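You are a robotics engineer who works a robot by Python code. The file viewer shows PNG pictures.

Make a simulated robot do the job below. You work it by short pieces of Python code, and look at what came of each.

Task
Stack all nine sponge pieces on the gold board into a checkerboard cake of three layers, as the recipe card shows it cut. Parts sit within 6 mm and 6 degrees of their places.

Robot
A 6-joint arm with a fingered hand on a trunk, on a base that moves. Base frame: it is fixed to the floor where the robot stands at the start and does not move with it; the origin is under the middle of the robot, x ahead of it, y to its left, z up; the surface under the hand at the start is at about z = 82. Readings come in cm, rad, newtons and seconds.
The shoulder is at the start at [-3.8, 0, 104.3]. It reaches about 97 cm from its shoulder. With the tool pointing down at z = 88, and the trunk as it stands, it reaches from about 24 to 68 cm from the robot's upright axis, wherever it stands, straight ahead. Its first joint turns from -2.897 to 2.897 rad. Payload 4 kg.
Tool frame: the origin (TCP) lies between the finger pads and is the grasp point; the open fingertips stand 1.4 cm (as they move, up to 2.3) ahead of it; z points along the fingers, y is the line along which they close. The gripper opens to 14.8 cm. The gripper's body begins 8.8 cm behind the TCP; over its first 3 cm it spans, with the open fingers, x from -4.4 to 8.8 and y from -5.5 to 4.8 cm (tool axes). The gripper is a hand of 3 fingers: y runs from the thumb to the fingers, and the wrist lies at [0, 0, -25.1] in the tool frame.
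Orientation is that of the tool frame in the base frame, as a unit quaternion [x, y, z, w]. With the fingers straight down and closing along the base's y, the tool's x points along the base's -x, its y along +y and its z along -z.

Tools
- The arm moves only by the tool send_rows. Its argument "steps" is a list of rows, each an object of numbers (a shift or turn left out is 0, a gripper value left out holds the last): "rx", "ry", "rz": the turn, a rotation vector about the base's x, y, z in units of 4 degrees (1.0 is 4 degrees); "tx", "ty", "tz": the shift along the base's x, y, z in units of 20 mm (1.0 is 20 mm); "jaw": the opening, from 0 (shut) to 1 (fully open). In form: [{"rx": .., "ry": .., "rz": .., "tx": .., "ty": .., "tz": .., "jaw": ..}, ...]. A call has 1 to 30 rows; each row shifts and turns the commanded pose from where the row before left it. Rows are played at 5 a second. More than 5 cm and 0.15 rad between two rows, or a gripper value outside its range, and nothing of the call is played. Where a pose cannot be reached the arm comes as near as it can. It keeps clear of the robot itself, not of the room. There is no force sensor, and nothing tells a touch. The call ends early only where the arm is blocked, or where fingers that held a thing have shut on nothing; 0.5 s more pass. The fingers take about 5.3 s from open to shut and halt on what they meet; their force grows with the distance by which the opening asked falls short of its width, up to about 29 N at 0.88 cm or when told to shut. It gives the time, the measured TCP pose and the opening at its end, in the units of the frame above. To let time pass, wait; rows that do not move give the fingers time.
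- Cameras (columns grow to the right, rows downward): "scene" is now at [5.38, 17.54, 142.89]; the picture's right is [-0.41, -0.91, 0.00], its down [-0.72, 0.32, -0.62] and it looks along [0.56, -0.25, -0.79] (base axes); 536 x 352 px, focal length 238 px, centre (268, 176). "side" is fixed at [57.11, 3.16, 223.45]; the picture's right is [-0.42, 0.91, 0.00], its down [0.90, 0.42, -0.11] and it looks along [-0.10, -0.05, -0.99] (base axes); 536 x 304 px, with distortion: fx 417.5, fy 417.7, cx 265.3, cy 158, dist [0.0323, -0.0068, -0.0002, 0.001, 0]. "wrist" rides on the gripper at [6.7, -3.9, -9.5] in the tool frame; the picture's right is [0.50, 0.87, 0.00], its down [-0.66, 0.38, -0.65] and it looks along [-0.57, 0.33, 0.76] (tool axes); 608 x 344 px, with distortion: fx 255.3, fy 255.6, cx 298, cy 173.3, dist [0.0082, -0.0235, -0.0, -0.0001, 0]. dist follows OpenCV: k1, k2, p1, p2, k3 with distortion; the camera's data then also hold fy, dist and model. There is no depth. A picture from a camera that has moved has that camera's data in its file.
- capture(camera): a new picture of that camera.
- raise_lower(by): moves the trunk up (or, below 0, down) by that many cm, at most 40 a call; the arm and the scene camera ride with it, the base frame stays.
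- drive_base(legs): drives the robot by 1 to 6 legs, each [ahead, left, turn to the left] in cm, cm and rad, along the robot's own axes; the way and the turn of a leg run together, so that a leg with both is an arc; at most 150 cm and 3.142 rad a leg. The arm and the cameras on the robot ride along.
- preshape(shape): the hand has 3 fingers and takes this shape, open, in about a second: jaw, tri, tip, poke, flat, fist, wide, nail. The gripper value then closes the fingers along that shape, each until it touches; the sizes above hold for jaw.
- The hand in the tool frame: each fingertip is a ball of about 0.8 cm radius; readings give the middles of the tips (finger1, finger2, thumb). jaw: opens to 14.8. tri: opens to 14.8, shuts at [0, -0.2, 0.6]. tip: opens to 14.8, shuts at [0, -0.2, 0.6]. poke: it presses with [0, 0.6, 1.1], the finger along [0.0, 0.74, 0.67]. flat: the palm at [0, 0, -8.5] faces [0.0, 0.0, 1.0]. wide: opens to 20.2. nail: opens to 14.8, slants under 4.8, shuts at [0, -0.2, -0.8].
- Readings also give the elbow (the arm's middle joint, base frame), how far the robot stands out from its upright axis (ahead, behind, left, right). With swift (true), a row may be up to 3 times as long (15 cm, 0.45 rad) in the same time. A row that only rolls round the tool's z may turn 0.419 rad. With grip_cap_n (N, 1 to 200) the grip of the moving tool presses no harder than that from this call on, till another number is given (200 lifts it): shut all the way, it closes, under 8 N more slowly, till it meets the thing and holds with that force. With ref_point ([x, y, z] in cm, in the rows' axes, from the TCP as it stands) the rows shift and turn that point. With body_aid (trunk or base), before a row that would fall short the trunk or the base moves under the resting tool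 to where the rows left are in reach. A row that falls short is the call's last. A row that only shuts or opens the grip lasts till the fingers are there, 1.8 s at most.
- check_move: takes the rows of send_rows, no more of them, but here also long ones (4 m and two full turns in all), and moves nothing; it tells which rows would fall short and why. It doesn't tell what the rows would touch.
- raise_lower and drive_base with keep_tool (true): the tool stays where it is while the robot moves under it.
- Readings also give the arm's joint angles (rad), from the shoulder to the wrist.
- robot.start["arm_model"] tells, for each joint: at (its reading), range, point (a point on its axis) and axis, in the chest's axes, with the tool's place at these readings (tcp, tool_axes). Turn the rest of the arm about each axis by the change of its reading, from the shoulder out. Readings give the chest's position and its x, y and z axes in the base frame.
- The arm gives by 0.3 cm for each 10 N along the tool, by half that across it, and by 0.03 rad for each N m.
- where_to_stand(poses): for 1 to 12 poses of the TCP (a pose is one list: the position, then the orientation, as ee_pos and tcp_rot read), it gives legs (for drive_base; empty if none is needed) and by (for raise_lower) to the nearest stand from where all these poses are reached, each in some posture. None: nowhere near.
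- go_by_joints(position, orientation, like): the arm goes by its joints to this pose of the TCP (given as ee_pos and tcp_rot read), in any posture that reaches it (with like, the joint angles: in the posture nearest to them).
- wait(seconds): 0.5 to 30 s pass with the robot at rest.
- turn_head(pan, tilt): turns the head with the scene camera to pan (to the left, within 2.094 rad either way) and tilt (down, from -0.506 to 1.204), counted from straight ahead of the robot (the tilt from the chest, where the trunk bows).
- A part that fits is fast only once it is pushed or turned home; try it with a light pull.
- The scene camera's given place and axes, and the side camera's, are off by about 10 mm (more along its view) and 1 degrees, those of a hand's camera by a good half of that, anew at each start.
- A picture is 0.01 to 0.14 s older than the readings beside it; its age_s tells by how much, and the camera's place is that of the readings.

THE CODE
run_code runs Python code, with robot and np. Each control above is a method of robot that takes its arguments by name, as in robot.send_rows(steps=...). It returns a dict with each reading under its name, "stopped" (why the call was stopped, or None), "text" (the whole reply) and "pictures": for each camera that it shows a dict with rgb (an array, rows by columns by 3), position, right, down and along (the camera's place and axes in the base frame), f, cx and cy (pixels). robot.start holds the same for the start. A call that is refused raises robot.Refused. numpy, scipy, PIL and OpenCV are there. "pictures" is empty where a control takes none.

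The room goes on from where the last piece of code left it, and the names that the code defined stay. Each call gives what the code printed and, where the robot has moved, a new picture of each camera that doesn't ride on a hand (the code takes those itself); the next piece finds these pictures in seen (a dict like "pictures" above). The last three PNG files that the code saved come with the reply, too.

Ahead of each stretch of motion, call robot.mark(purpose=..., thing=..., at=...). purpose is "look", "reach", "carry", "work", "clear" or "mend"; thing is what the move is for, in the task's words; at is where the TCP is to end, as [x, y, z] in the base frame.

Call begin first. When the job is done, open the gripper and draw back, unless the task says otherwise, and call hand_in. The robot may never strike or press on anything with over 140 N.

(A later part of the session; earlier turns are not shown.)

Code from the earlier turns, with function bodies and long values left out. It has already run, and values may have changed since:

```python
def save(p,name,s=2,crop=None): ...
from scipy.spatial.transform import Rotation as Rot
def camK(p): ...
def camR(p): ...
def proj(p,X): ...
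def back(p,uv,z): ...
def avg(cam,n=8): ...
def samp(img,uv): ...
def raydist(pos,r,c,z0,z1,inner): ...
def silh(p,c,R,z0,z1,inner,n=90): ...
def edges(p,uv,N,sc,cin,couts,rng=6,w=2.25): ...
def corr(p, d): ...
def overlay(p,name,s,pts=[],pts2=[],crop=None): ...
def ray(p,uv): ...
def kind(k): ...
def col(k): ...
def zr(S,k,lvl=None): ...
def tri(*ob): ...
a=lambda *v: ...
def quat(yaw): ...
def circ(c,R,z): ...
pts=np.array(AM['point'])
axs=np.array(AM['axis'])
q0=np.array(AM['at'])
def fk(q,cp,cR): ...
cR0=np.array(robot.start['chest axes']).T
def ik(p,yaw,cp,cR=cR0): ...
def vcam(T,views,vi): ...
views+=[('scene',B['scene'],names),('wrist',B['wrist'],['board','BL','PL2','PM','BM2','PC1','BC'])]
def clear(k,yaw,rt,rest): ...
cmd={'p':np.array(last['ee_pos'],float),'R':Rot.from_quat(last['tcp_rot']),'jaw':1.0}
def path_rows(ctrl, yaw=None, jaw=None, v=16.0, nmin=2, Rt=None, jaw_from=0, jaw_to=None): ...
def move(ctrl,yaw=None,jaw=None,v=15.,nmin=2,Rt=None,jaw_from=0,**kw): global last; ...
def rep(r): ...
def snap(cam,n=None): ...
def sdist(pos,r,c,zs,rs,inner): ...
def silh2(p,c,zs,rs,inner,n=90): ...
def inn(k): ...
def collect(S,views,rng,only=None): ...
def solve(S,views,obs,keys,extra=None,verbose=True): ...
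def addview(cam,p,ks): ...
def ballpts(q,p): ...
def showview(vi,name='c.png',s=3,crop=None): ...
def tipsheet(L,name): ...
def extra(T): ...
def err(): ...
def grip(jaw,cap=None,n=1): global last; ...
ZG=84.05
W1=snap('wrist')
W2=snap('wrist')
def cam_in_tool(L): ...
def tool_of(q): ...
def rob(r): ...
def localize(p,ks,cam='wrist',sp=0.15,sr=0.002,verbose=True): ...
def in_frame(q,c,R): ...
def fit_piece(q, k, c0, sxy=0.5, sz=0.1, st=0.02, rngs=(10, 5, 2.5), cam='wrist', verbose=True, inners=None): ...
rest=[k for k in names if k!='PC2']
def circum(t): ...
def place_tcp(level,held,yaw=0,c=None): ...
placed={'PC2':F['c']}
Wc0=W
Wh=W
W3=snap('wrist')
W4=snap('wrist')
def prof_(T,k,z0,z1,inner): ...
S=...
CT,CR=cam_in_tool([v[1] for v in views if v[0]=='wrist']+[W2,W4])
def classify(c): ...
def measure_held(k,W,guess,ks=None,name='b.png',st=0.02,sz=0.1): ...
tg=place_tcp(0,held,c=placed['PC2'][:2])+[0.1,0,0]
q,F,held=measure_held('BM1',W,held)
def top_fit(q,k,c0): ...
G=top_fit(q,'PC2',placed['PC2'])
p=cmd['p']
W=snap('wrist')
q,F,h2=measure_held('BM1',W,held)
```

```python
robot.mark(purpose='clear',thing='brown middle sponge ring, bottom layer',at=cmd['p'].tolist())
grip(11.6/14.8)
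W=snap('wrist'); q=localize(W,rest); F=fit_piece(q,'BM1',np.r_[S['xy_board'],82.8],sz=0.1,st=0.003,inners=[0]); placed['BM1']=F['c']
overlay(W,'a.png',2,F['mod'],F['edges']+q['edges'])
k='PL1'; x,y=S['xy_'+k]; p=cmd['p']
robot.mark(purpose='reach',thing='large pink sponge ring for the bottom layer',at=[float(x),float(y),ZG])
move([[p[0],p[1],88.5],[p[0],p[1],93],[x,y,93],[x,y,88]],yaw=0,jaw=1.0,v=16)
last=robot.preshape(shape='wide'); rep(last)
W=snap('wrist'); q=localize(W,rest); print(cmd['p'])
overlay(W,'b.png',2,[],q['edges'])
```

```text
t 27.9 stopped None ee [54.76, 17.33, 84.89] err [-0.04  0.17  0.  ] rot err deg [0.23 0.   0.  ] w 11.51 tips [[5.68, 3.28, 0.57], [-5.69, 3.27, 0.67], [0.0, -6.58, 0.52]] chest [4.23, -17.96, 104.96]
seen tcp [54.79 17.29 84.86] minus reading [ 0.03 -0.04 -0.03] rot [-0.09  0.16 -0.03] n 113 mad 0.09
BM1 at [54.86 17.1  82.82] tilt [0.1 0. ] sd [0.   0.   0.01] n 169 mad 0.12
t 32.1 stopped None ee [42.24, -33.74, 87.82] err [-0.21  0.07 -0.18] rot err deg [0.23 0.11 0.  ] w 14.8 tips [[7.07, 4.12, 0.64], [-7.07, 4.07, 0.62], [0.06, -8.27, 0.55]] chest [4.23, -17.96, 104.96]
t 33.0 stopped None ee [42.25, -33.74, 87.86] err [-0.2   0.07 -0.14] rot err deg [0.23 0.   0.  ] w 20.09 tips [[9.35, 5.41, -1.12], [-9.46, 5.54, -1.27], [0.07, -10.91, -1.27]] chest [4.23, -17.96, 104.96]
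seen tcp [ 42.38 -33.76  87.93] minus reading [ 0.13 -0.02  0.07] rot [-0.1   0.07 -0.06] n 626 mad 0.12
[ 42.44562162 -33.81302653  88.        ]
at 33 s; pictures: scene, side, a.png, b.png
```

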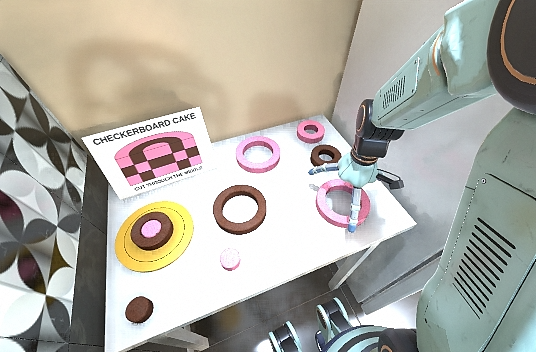

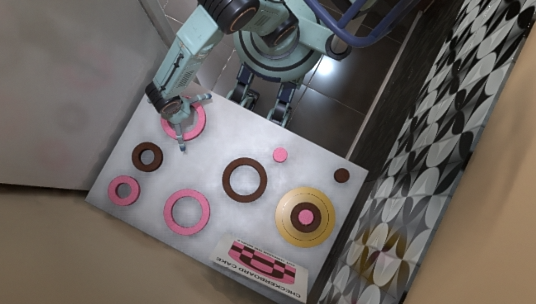

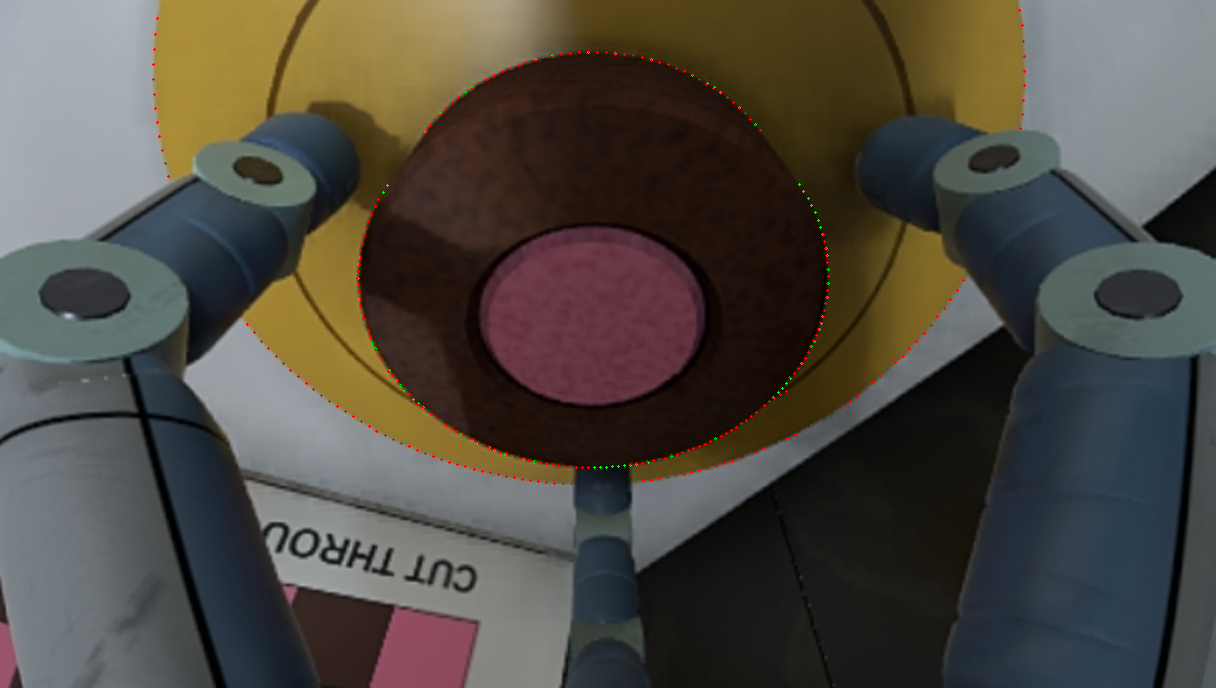

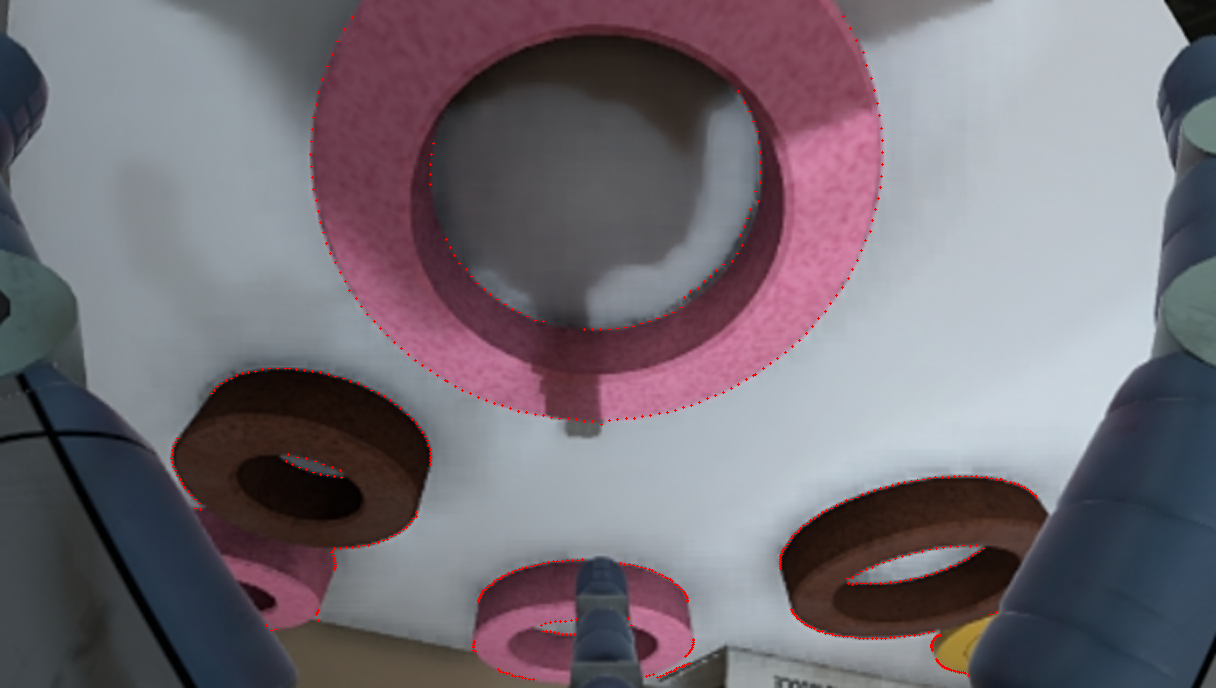

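```python
move([np.r_[S['xy_PL1'],84.1]+[0.05,-0.04,0]],jaw=16.8/20.2,v=4,nmin=6)
W=snap('wrist'); q=localize(W,rest); overlay(W,'b.png',2,[],q['edges']); save(snap('scene'),'a.png',6,(290,130,420,250))
```

```text
t 34.7 stopped None ee [42.43, -33.76, 83.99] err [-0.07  0.09 -0.11] rot err deg [0.23 0.   0.  ] w 16.71 tips [[7.91, 4.57, -0.03], [-8.0, 4.62, -0.02], [0.03, -9.18, -0.02]] chest [4.22, -17.96, 104.96]
seen tcp [ 42.49 -33.73  84.06] minus reading [0.06 0.03 0.07] rot [-0.1   0.09 -0.01] n 335 mad 0.13
at 35 s; pictures: scene, side, b.png, a.png
```

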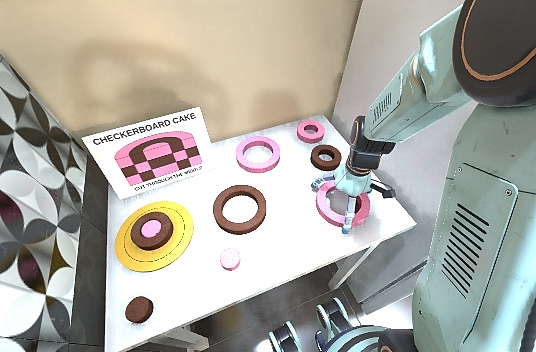

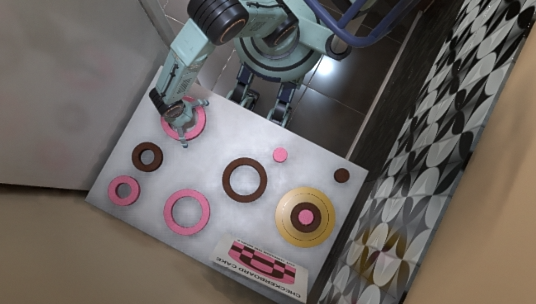

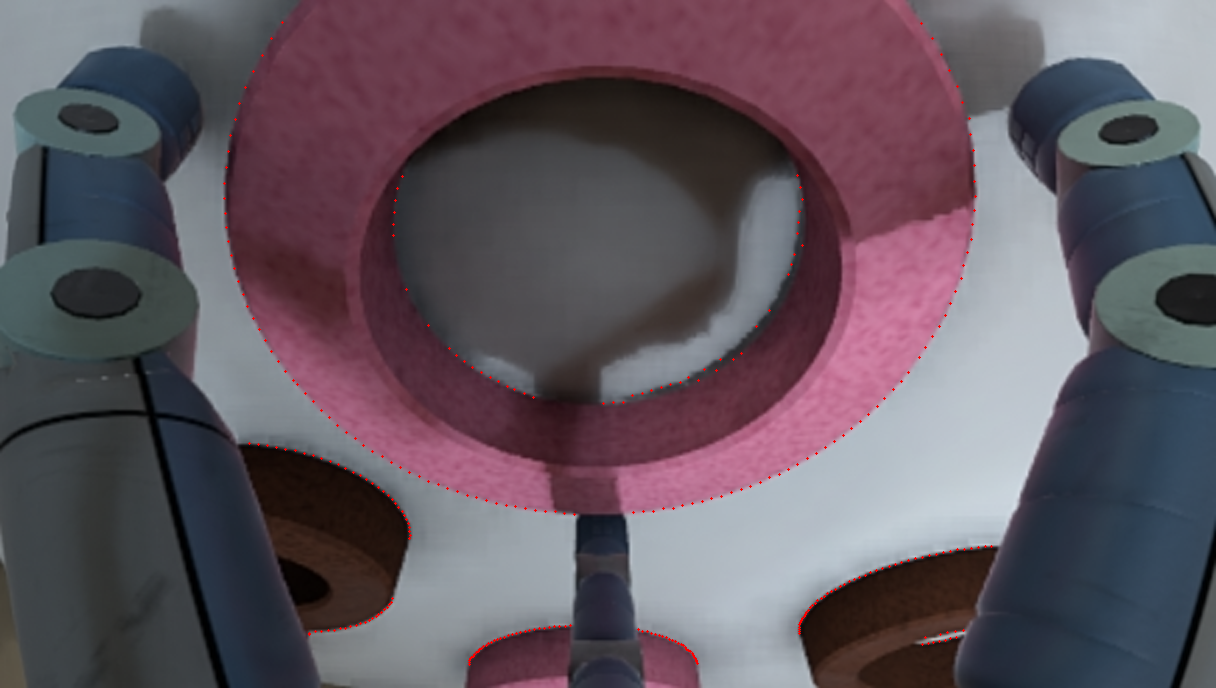

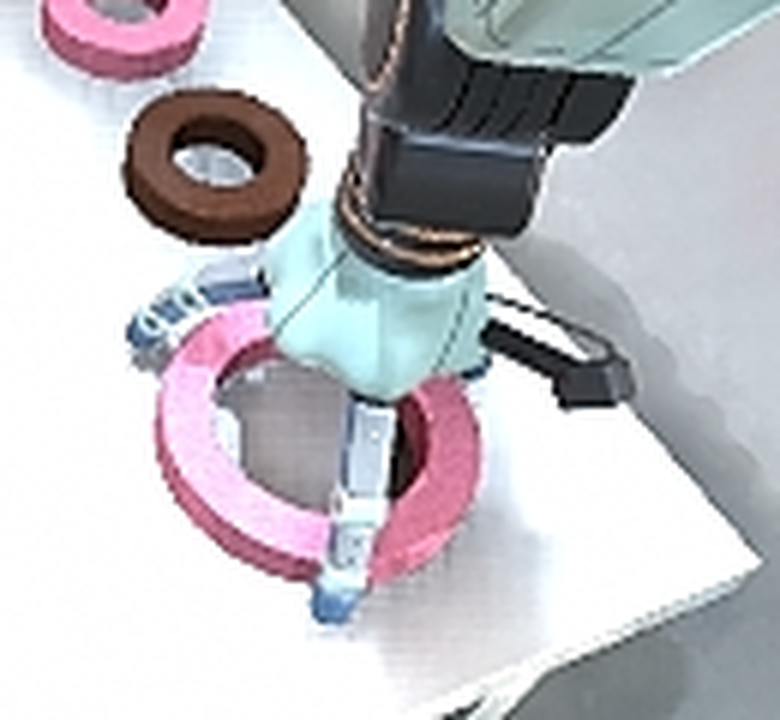

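```python
grip(0,6)
rest.remove('PL1')
W=snap('wrist'); q,F,held=measure_held('PL1',W,[0,0,2.0])
```

```text
t 36.4 stopped None ee [42.44, -33.78, 84.04] err [-0.06  0.07 -0.06] rot err deg [0.11 0.   0.  ] w 14.53 tips [[6.91, 3.96, 0.61], [-6.74, 4.04, 0.56], [0.1, -8.42, 0.49]] chest [4.22, -17.96, 104.96]
seen tcp [ 42.51 -33.75  84.1 ] minus reading [0.07 0.03 0.06] rot [-0.05  0.03 -0.  ] n 163 mad 0.09
PL1 at [ 42.45 -33.91  82.01] tilt [-0.1  0. ] sd [0. 0. 0.] n 342 mad 0.16
  in tool [ 0.06 -0.16  2.09] tips circle (array([ 0.06, -0.33]), np.float64(8.09)) cmd [ 42.5  -33.85  84.1 ]
at 36 s; pictures: scene, side, b.png
```

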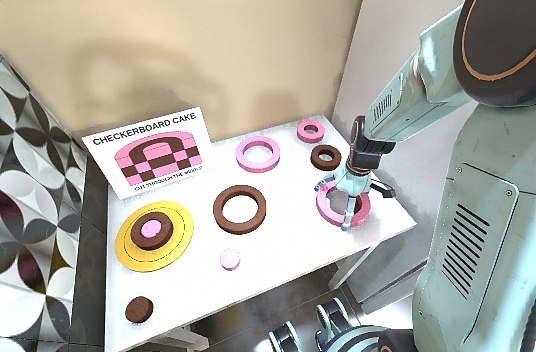

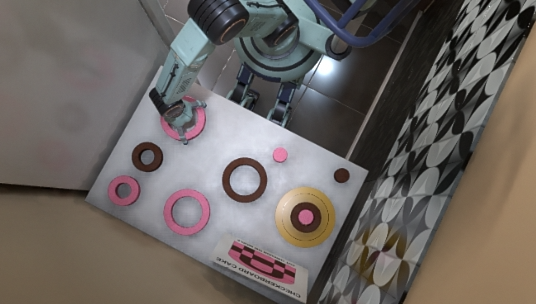

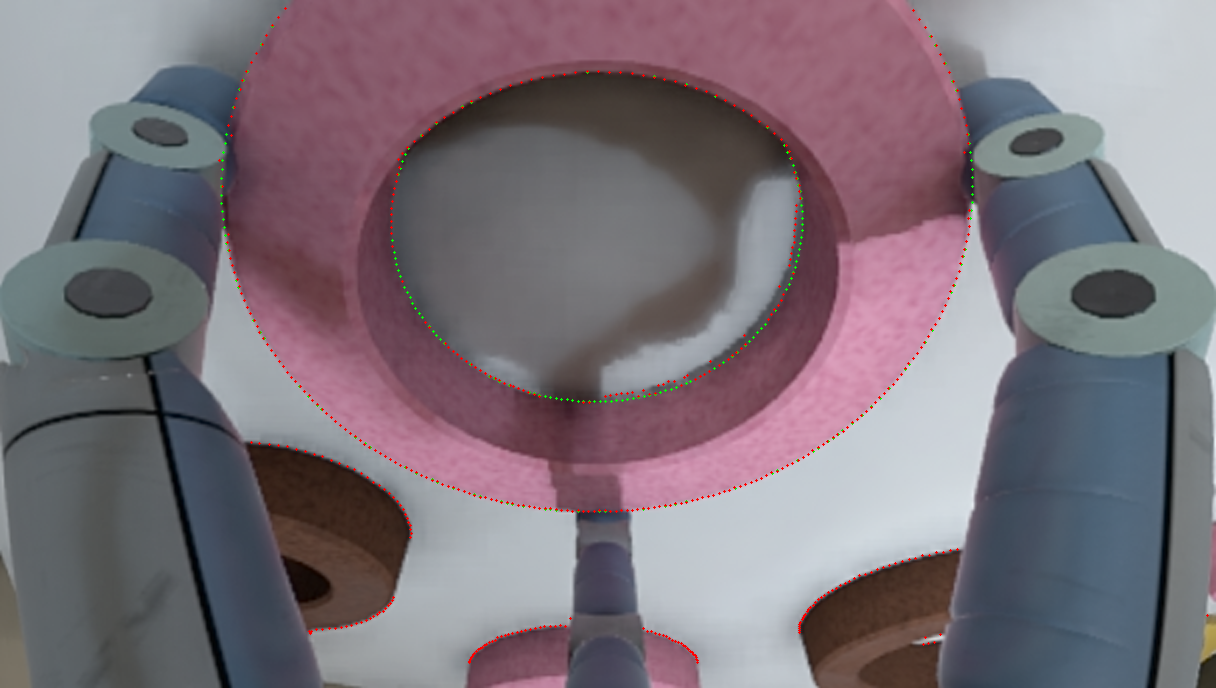

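```python
BIAS=np.array([0.03,-0.08,0.03])   # commanded minus seen, at the board
def carry(k,level,c,above,thing,zc,yaw=0,v=13):
    tg=np.r_[c[:2],82.82+level*2.8]-Rot.from_quat(quat(yaw)).apply(held)+BIAS
    robot.mark(purpose='carry',thing=thing,at=tg.tolist())
    p=cmd['p']
    move([[p[0],p[1],p[2]+4],[p[0],p[1],max(92,zc-3)],[tg[0],tg[1],zc],tg+[0,0,above]],yaw=yaw,v=v)
carry('PL1',0,placed['BM1'],3.6,'large pink sponge ring, bottom layer',93)
W=snap('wrist'); q,F,held=measure_held('PL1',W,held)
G=fit_piece(q,'BM1',placed['BM1'],sz=0.1,st=0.002,rngs=(5,2.5),inners=[0]); overlay(W,'c.png',3,G['mod'],G['edges'],(100,0,500,280))
print(G['c']-F['c'])
```

```text
t 41.5 stopped None ee [54.78, 17.17, 88.51] err [-0.17 -0.01 -0.03] rot err deg [0.   0.11 0.11] w 14.5 tips [[6.91, 3.96, 0.61], [-6.82, 3.91, 0.56], [0.1, -8.42, 0.49]] chest [4.23, -17.95, 104.96]
seen tcp [54.81 17.17 88.49] minus reading [ 0.03  0.   -0.02] rot [ 0.01  0.09 -0.11] n 13 mad 0.08
PL1 at [54.72 17.01 86.38] tilt [0.3 0.3] sd [0. 0. 0.] n 344 mad 0.14
  in tool [ 0.08 -0.17  2.11] tips circle (array([ 0.06, -0.34]), np.float64(8.08)) cmd [54.95 17.18 88.54]
BM1 at [54.83 17.07 82.79] tilt [0.  0.1] sd [0.01 0.01 0.01] n 119 mad 0.17
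[ 0.11300478  0.06208855 -3.58575595]
at 42 s; pictures: scene, side, b.png, c.png
```

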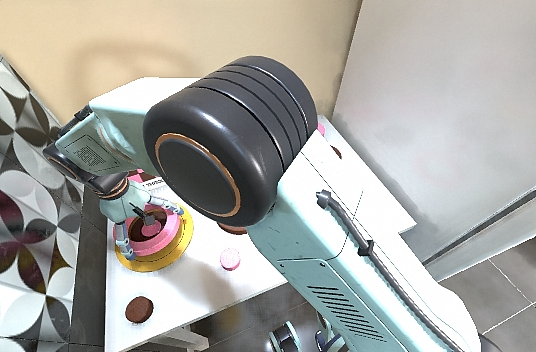

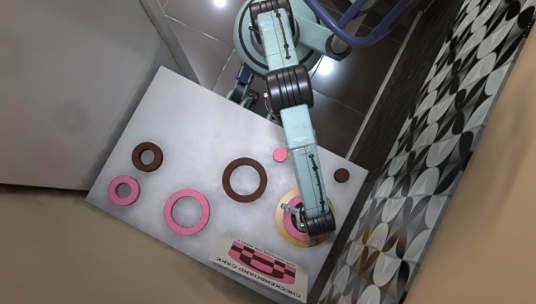

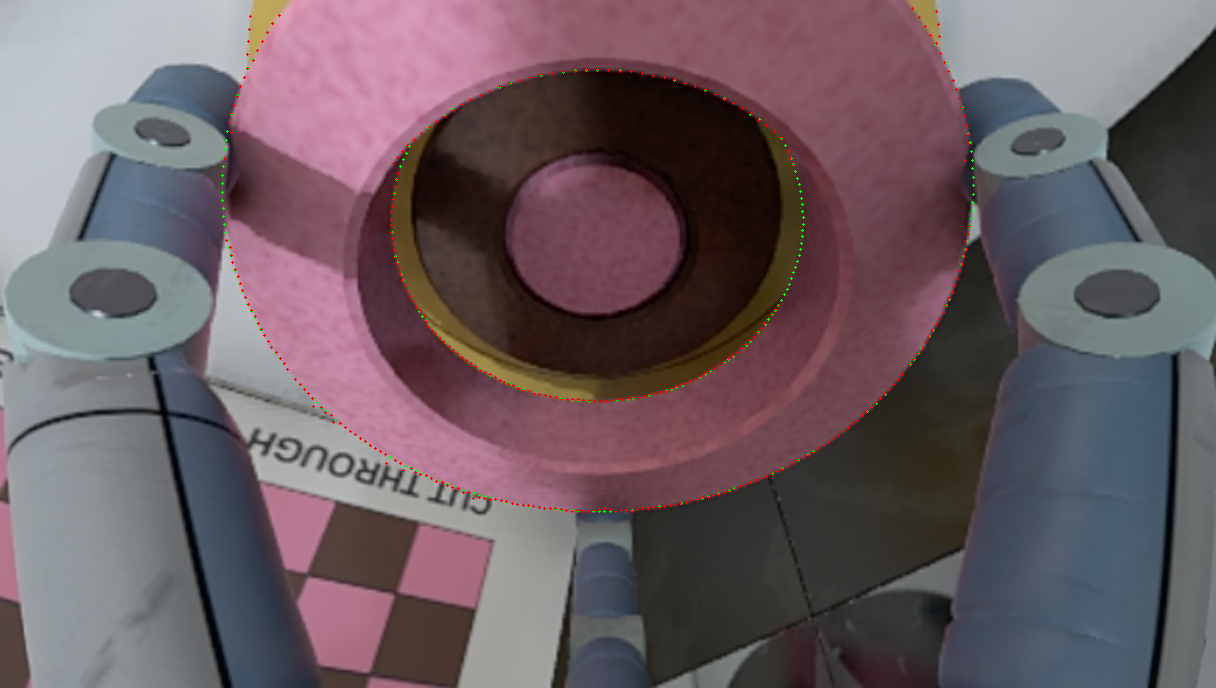

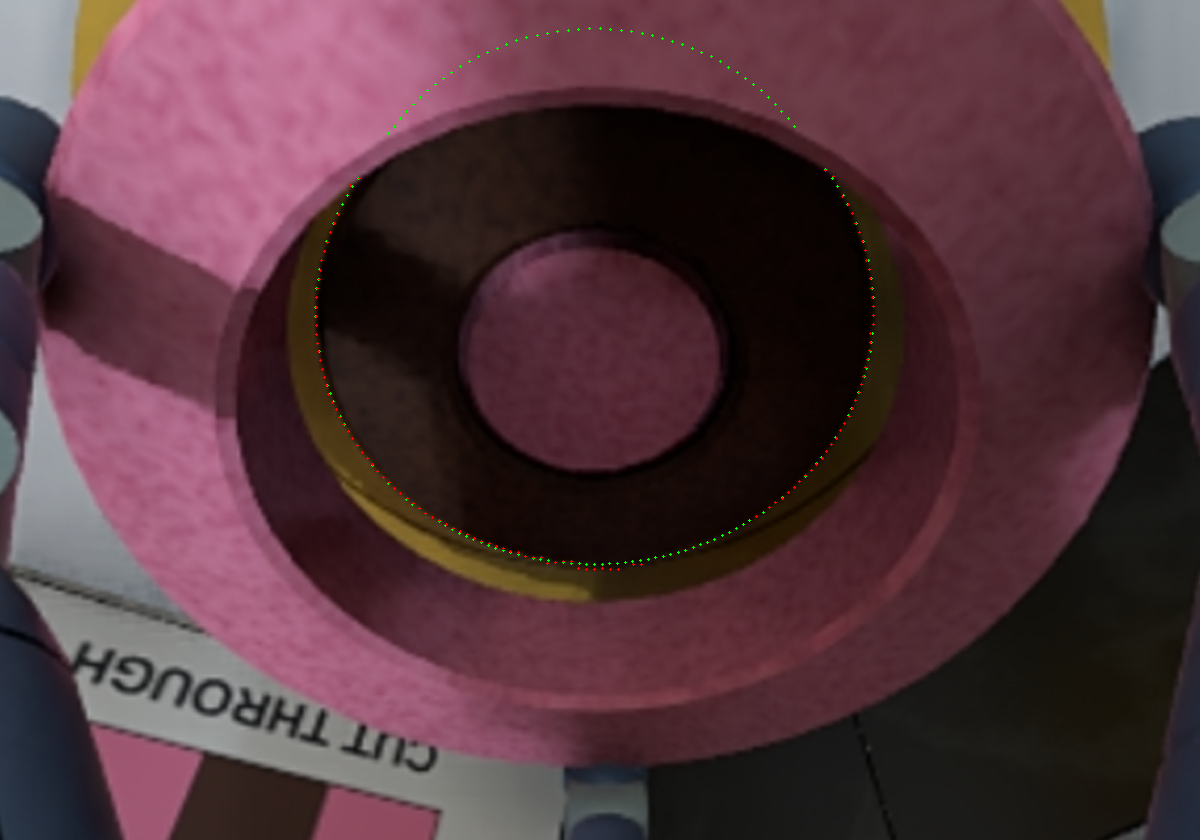

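```python
def lower(d,v=2.5):
    p=cmd['p']; d=np.array(d,float)
    move([p+[d[0],d[1],-0.3],p+[d[0],d[1],-0.7],p+d],v=v,nmin=4)
lower([0.08,0.02,-3.57])
W=snap('wrist'); q,F,h2=measure_held('PL1',W,held)
```

```text
t 43.5 stopped None ee [55.03, 17.25, 84.92] err [-0.    0.05 -0.05] rot err deg [0.11 0.11 0.11] w 14.59 tips [[6.96, 3.96, 0.54], [-6.82, 3.91, 0.56], [0.08, -8.39, 0.45]] chest [4.22, -17.96, 104.96]
seen tcp [54.98 17.22 84.97] minus reading [-0.05 -0.03  0.05] rot [-0.05  0.07 -0.1 ] n 21 mad 0.04
PL1 at [54.89 17.01 82.83] tilt [-0.1  0.2] sd [0. 0. 0.] n 240 mad 0.14
  in tool [ 0.09 -0.21  2.13] tips circle (array([ 0.09, -0.3 ]), np.float64(8.09)) cmd [55.03 17.2  84.97]
at 43 s; pictures: scene, side, b.png
```

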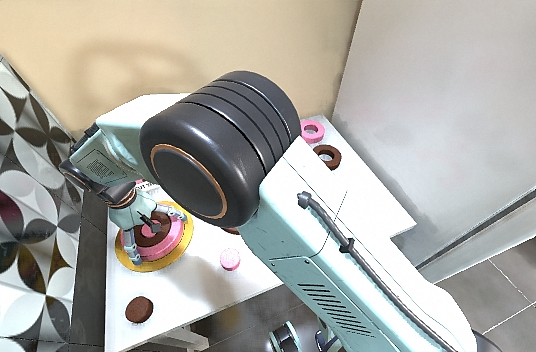

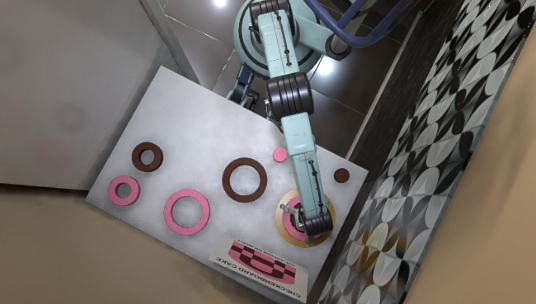

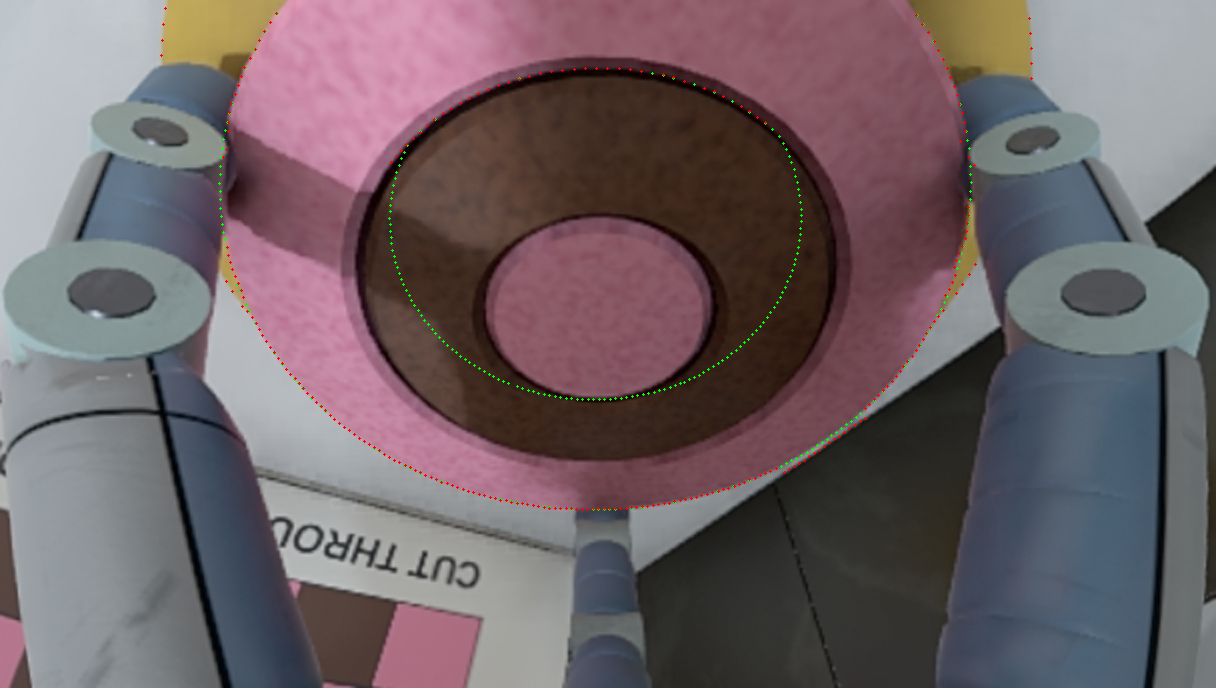

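```python
def release(k,level,w,thing):
    robot.mark(purpose='clear',thing=thing,at=cmd['p'].tolist())
    grip(w/20.2)
    W=snap('wrist'); q=localize(W,rest); F=fit_piece(q,k,np.r_[S['xy_board'],82.82+2.8*level],sz=0.1,st=0.01,inners=[0]); placed[k]=F['c']
    overlay(W,'a.png',2,F['mod'],F['edges']+q['edges']); return W,q,F
def reach(k,yaw,w,thing,zfree,zc,v=15,nmin=2,zh=87.6,zc2=None):
    x,y=S['xy_'+k]; p=cmd['p']
    robot.mark(purpose='reach',thing=thing,at=[float(x),float(y),ZG])
    ctrl=[[p[0],p[1],p[2]+4],[p[0],p[1],zc],[x,y,zc2 or zc],[x,y,zh]]
    rows,Pp,_=path_rows(ctrl,yaw,None,v,nmin)
    jf=0 if w/20.2>cmd['jaw'] else int(np.argmax(Pp[:,2]>zfree))
    move(ctrl,yaw=yaw,jaw=w/20.2,v=v,nmin=nmin,jaw_from=jf)
    W=snap('wrist'); q=localize(W,rest); F=fit_piece(q,k,np.r_[S['xy_'+k],S['zt']],sz=0.05,st=0.002,rngs=(6,2.5))
    d=F['c']+[0,0,2.05]-q['tcp']; print('to go',d.round(2),'tips circle',circum(last['fingertips']))
    overlay(W,'b.png',2,F['mod'],F['edges']+q['edges']); return d
release('PL1',0,16.8,'large pink sponge ring, bottom layer')
d=reach('BC',0,7.4,'brown sponge core for the middle layer',87.8,92,v=12,nmin=18)
```

```text
t 44.8 stopped None ee [55.03, 17.26, 84.94] err [-0.    0.06 -0.03] rot err deg [0.   0.11 0.11] w 16.79 tips [[7.91, 4.55, -0.04], [-7.9, 4.6, 0.0], [-0.01, -9.17, 0.02]] chest [4.23, -17.96, 104.96]
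seen tcp [54.97 17.24 84.99] minus reading [-0.06 -0.02  0.05] rot [ 0.04  0.03 -0.1 ] n 41 mad 0.06
PL1 at [54.89 17.04 82.83] tilt [0. 0.] sd [0. 0. 0.] n 217 mad 0.14
t 48.7 stopped None ee [37.29, 22.35, 87.6] err [0.02 0.04 0.  ] rot err deg [0.   0.11 0.11] w 7.42 tips [[3.88, 2.23, 0.54], [-3.76, 2.15, 0.54], [0.01, -4.51, 0.62]] chest [4.23, -17.95, 104.96]
seen tcp [37.18 22.42 87.63] minus reading [-0.11  0.07  0.03] rot [ 0.02  0.03 -0.15] n 104 mad 0.12
BC at [37.26 22.32 82.02] tilt [0. 0.] sd [0.01 0.01 0.02] n 93 mad 0.12
to go [ 0.08 -0.1  -3.55] tips circle (array([ 0.08, -0.07]), np.float64(4.44))
at 49 s; pictures: scene, side, a.png, b.png
```

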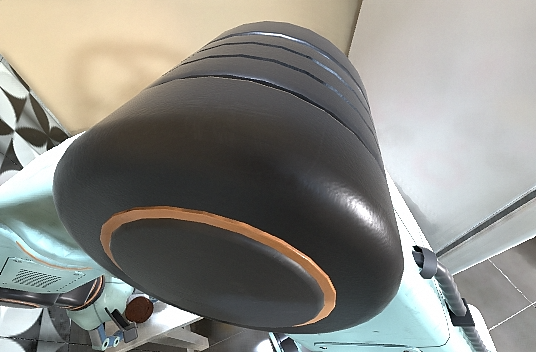

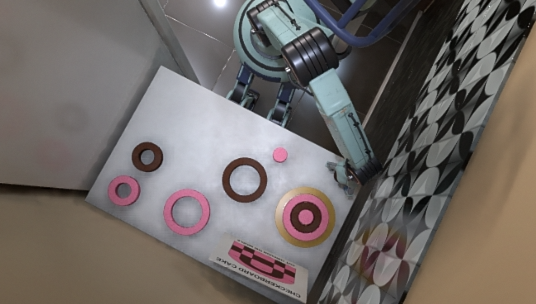

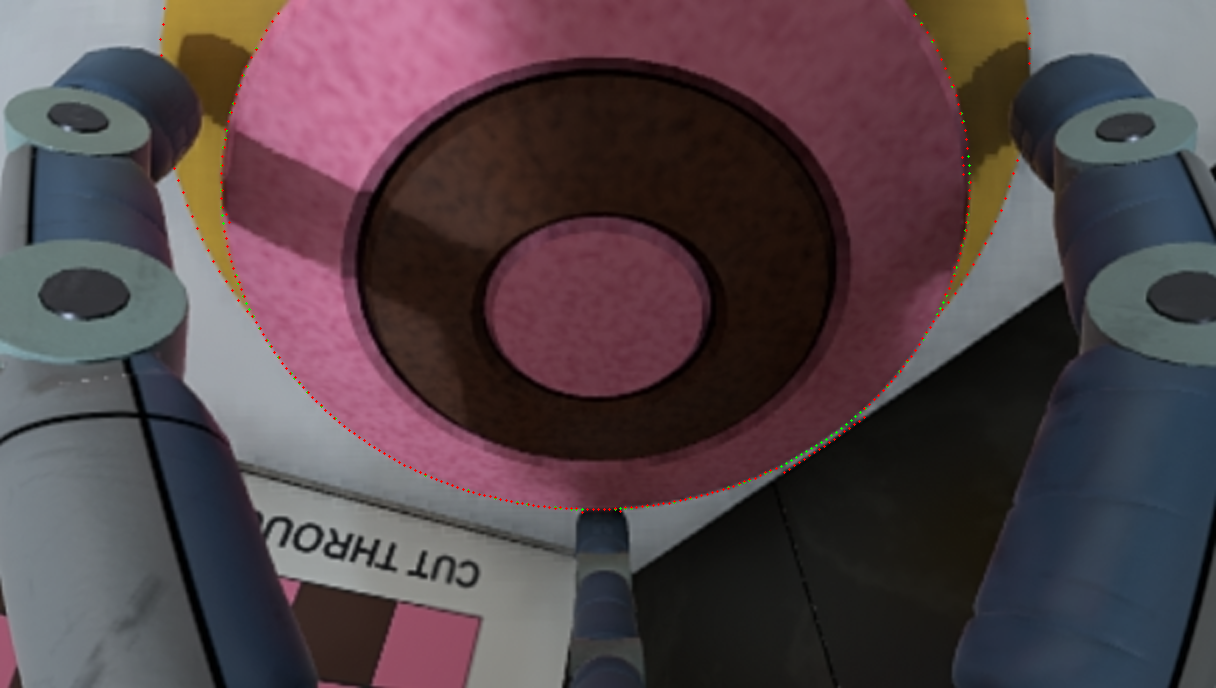

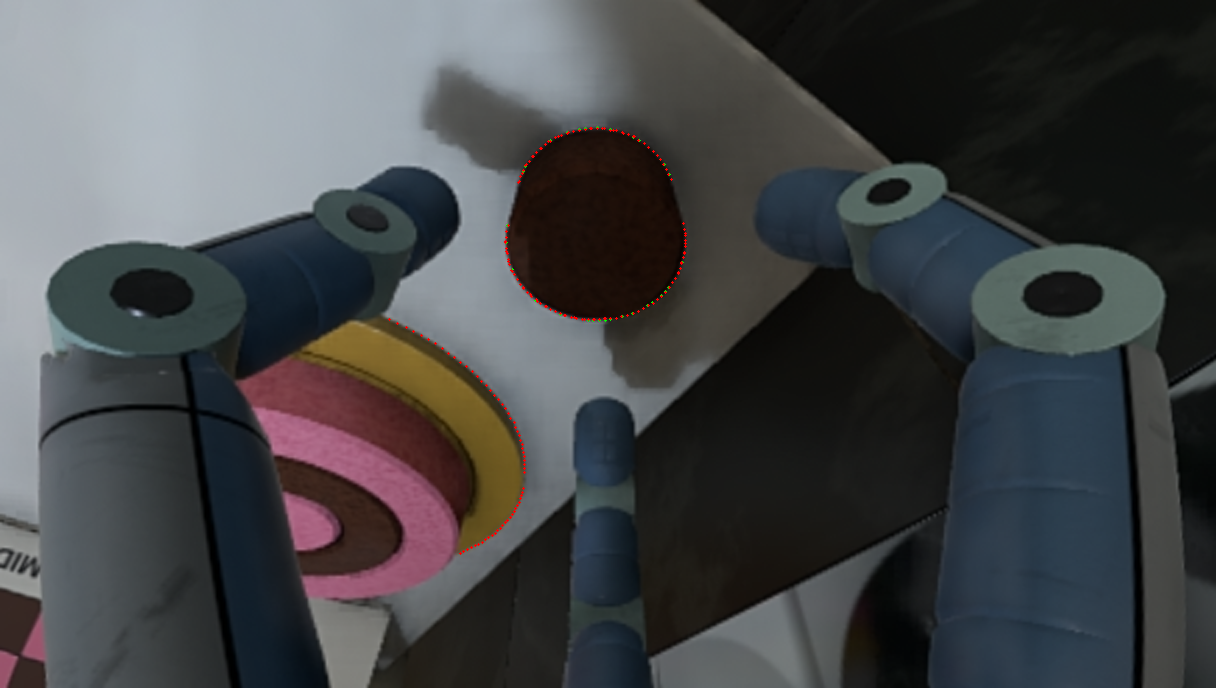

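```python
def pick(k,d):
    global held,W
    move([cmd['p']+d],v=5); grip(0,6); rest.remove(k)
    W=snap('wrist'); q,F,held=measure_held(k,W,[0,0,2.0],name='a.png',st=0.01)
print(last['elbow'],last['joint angles'],seen['scene']['position'])
pick('BC',d)
print(last['elbow'])
cp=np.array(last['chest position'])
def elbow(qv):
    p=pts[3].copy()
    for i in (1,0):
        p=Rot.from_rotvec(axs[i]*(qv[i]-q0[i])).apply(p-pts[i])+pts[i]
    return cp+cR0@p
for P_ in ([37.3,22.3,84],[37.3,22.3,87.6],[39.5,21.5,91],[46,19.7,92],[54.8,17,92],[54.8,17,98],[46,10,96],[40,1,92],[47,8,97]):
    e=elbow(ik(np.array(P_),0,cp)[0]); print(P_,e.round(1),np.linalg.norm(e-seen['scene']['position']).round(1))
```

```text
[24.23, -1.81, 133.85] [-0.96, 0.447, 0.0, 1.792, -0.204, 0.808, -0.471] [ 16.28  -0.33 142.89]
t 49.9 stopped None ee [37.37, 22.28, 84.05] err [0.02 0.07 0.  ] rot err deg [0.   0.11 0.11] w 7.42 tips [[3.88, 2.23, 0.54], [-3.76, 2.15, 0.54], [0.01, -4.51, 0.62]] chest [4.23, -17.95, 104.96]
t 51.7 stopped None ee [37.37, 22.29, 84.07] err [0.02 0.08 0.02] rot err deg [0.   0.11 0.11] w 4.49 tips [[2.71, 1.51, 0.62], [-2.74, 1.52, 0.59], [-0.01, -2.89, 0.63]] chest [4.23, -17.96, 104.96]
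seen tcp [37.26 22.24 84.11] minus reading [-0.11 -0.05  0.04] rot [ 0.01  0.12 -0.15] n 92 mad 0.12
BC at [37.22 22.47 82.1 ] tilt [ 0. -0.] sd [0.01 0.01 0.01] n 87 mad 0.1
  in tool [0.03 0.23 2.01] tips circle (array([-0.02,  0.16]), np.float64(3.05)) cmd [37.35 22.21 84.05]
[25.15, -0.33, 132.44]
[37.3, 22.3, 84] [ 25.1  -0.4 132.5] 13.7
[37.3, 22.3, 87.6] [ 24.1  -1.8 133.9] 12.0
[39.5, 21.5, 91] [ 23.9  -3.2 134.7] 11.6
[46, 19.7, 92] [ 26.3  -3.7 133.5] 14.2
[54.8, 17, 92] [ 30.4  -3.6 130.4] 19.1
[54.8, 17, 98] [ 29.1  -4.6 131.9] 17.4
[46, 10, 96] [ 23.1 -10.4 137.7] 13.2
[40, 1, 92] [ 18.9 -14.8 140. ] 14.9
[47, 8, 97] [ 22.8 -11.2 138. ] 13.6
at 52 s; pictures: scene, side, a.png
```

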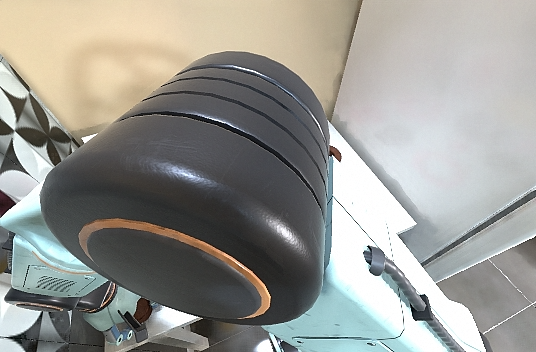

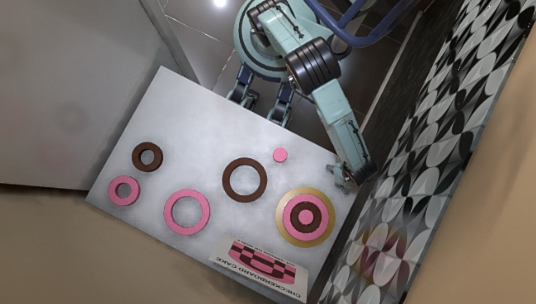

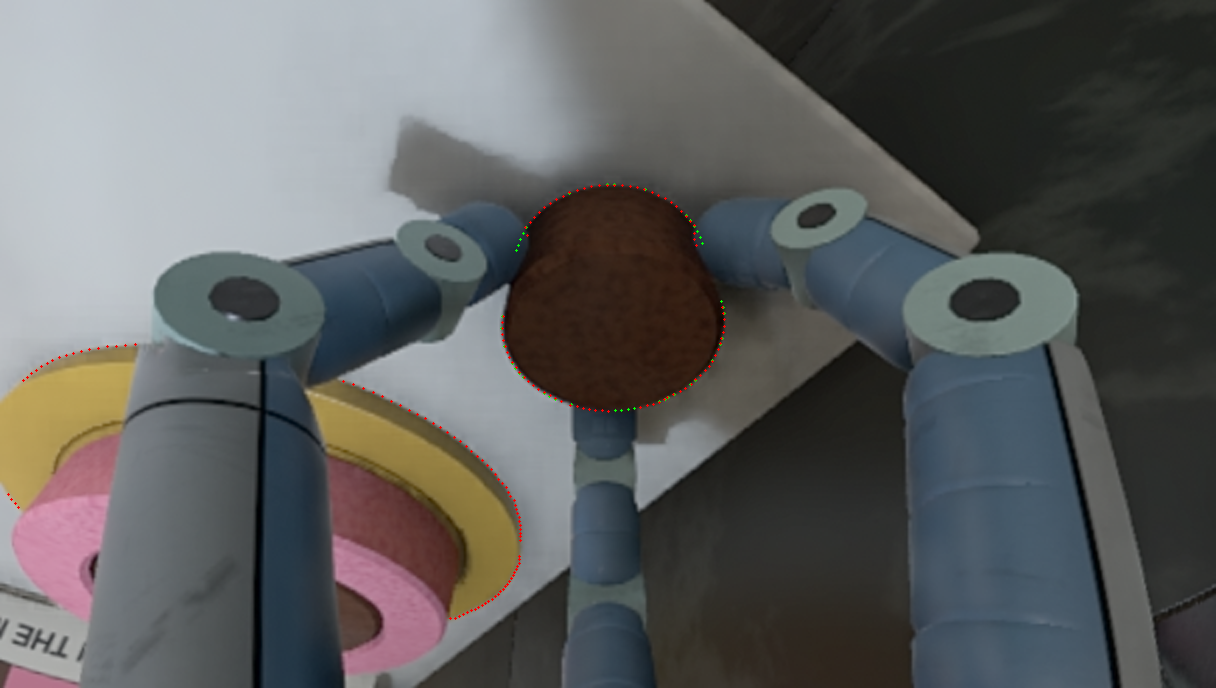

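```python
BIAS=np.array([0.08,-0.05,0.0])
CEN=S['xy_board'].copy()
tg=np.r_[CEN,82.82+2.8]-Rot.from_quat(quat(0)).apply(held)+BIAS
robot.mark(purpose='carry',thing='brown sponge core, middle layer',at=tg.tolist())
p=cmd['p']
move([[p[0],p[1],87],[p[0]+2,p[1]-0.6,91],[tg[0],tg[1],92],tg+[0,0,1.2]],v=10)
W=snap('wrist'); q,F,held=measure_held('BC',W,held,st=0.01)
G=fit_piece(q,'PL1',placed['PL1'],sz=0.1,st=0.002,rngs=(5,2.5),inners=[0]); print(np.r_[CEN,85.62]-F['c'])
```

```text
t 54.7 stopped None ee [54.88, 16.91, 88.87] err [-0.06  0.14  0.04] rot err deg [0.   0.11 0.11] w 4.5 tips [[2.71, 1.51, 0.62], [-2.72, 1.43, 0.46], [-0.01, -2.89, 0.63]] chest [4.23, -17.96, 104.96]
seen tcp [54.94 16.76 88.85] minus reading [ 0.06 -0.15 -0.02] rot [ 0.02  0.11 -0.02] n 51 mad 0.06
BC at [54.89 16.99 86.85] tilt [0.1 0. ] sd [0.01 0.01 0.01] n 84 mad 0.1
  in tool [0.04 0.23 2.  ] tips circle (array([0.01, 0.14]), np.float64(3.03)) cmd [54.94 16.77 88.83]
PL1 at [54.91 17.05 82.85] tilt [0.  0.1] sd [0.   0.   0.01] n 157 mad 0.13
[-0.05761985  0.06326135 -1.2279912 ]
at 55 s; pictures: scene, side, b.png
```

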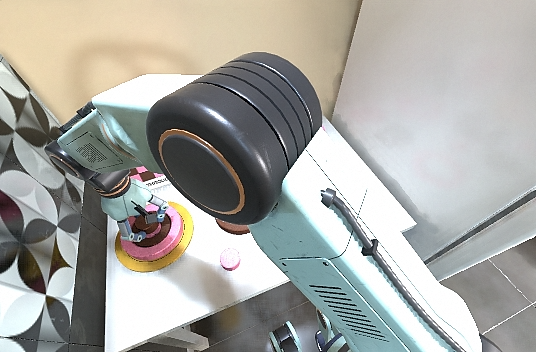

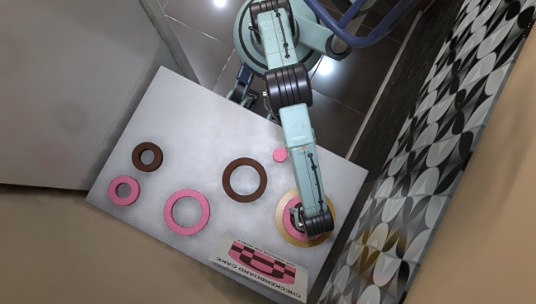

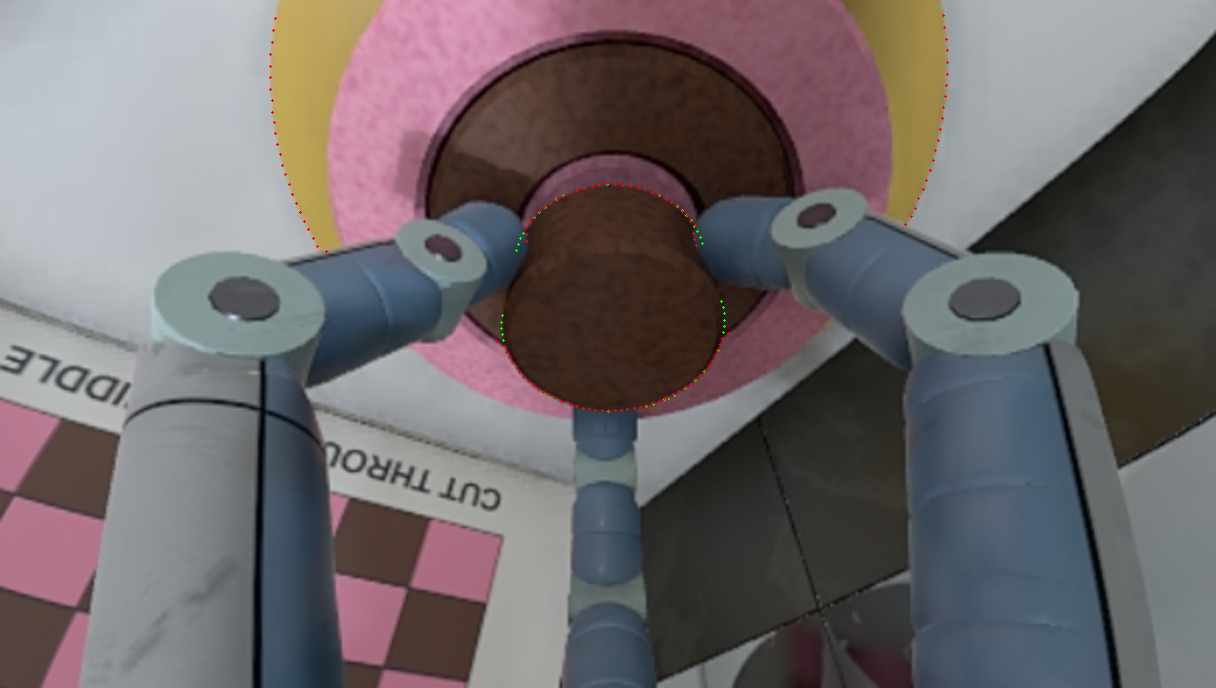

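```python
move([cmd['p']+[-0.06,0.04,-1.23]],v=2.5,nmin=4)
release('BC',1,6.6,'brown sponge core, middle layer')
qs=vcam(S,views,0); qd=vcam(S,views,1)
for z in (82,100,120): print(z,back(qs,[a(1098,127),a(1058,272)],z).round(1).tolist(),back(qd,[a(0,550),a(255,570)],z).round(1).tolist())
r1=ray(qs,a(1098,127))[0][:2]; r2=ray(qd,a(0,550))[0][:2]
t=np.linalg.solve(np.c_[r1,-r2],qd['position'][:2]-qs['position'][:2]); print('fridge back corner',qs['position'][:2]+t[0]*r1)
print('table back edge',back(qd,[a(254,602),a(620,790)],82))
qb=vcam(S,views,4); qsb=vcam(S,views,3)
print('card TR',tri((qb,np.array([402,577])/2),(qd,a(627,775)),(qsb,np.array([200,108]))))
print('card BR',tri((qb,np.array([487,322])/2),(qd,a(668,697))))
```

```text
t 55.9 stopped None ee [54.79, 16.93, 87.57] err [-0.09  0.12 -0.03] rot err deg [0.   0.11 0.11] w 4.5 tips [[2.71, 1.51, 0.62], [-2.72, 1.43, 0.46], [-0.01, -2.89, 0.63]] chest [4.23, -17.95, 104.96]
t 56.9 stopped None ee [54.79, 16.94, 87.58] err [-0.09  0.13 -0.02] rot err deg [0.   0.11 0.11] w 6.66 tips [[3.57, 1.97, 0.62], [-3.63, 1.94, 0.59], [0.03, -4.14, 0.57]] chest [4.23, -17.96, 104.96]
seen tcp [54.88 16.89 87.63] minus reading [ 0.09 -0.05  0.05] rot [ 0.02 -0.01 -0.17] n 44 mad 0.09
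BC at [54.83 17.11 85.66] tilt [ 0.  -0.1] sd [0.02 0.01 0.02] n 60 mad 0.18
82 [[115.8, -91.5, 82.0], [78.7, -54.9, 82.0]] [[87.8, -79.1, 82.0], [77.9, -53.0, 82.0]]
100 [[83.2, -58.6, 100.0], [57.2, -33.0, 100.0]] [[83.8, -68.7, 100.0], [75.3, -45.9, 100.0]]
120 [[47.0, -22.1, 120.0], [33.3, -8.7, 120.0]] [[79.5, -57.0, 120.0], [72.3, -38.0, 120.0]]
fridge back corner [ 78.19746228 -53.57267107]
table back edge [[ 81.08556654 -51.42250298  82.        ]
 [ 82.25123405  -5.86712254  82.        ]]
card TR (array([ 77.26,  -4.76, 101.22]), [np.float64(1.1), np.float64(0.2), np.float64(0.6)])
card BR (array([70.87, -5.11, 82.39]), [np.float64(2.3), np.float64(1.2)])
at 57 s; pictures: scene, side, a.png
```

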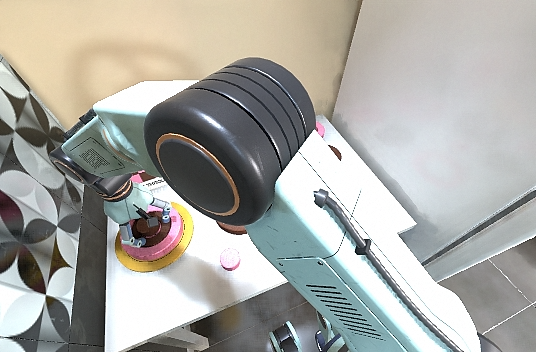

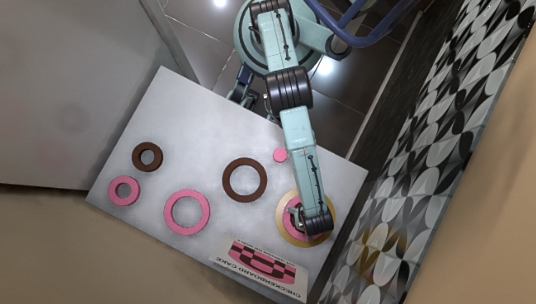

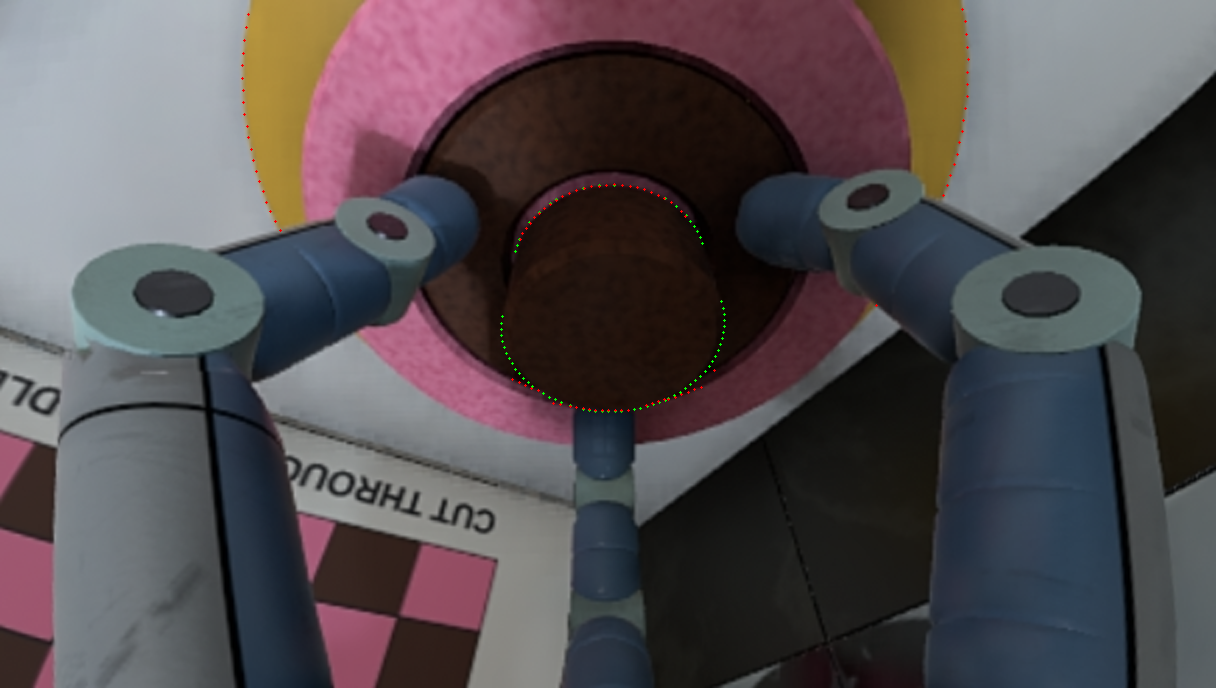

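```python
def look_piece(k):
    W=snap('wrist'); q=localize(W,rest); F=fit_piece(q,k,np.r_[S['xy_'+k],S['zt']],sz=0.05,st=0.002,rngs=(6,2.5))
    d=F['c']+[0,0,2.05]-q['tcp']; print('to go',d.round(2),'tips circle',circum(last['fingertips']))
    overlay(W,'b.png',2,F['mod'],F['edges']+q['edges']); return d
x,y=S['xy_PM']; p=cmd['p']
robot.mark(purpose='reach',thing='pink middle sponge ring for the middle layer',at=[float(x),float(y),ZG])
move([[p[0],p[1],91.5],[p[0],p[1],94.5],[58,-12,94],[x,y,92],[x,y,87.6]],yaw=0,jaw=12/20.2,v=16)
d=look_piece('PM')
```

```text
t 61.7 stopped None ee [72.29, -40.68, 87.61] err [-0.07 -0.02  0.01] rot err deg [0.11 0.11 0.11] w 11.83 tips [[5.86, 3.43, 0.57], [-5.94, 3.45, 0.64], [0.04, -6.79, 0.64]] chest [4.23, -17.96, 104.96]
seen tcp [ 72.23 -40.63  87.59] minus reading [-0.06  0.05 -0.02] rot [-0.08  0.02 -0.27] n 127 mad 0.21
PM at [ 72.37 -40.64  81.99] tilt [0.1 0. ] sd [0.01 0.01 0.01] n 168 mad 0.18
to go [ 0.14 -0.01 -3.55] tips circle (array([-0.05,  0.03]), np.float64(6.82))
at 62 s; pictures: scene, side, b.png
```

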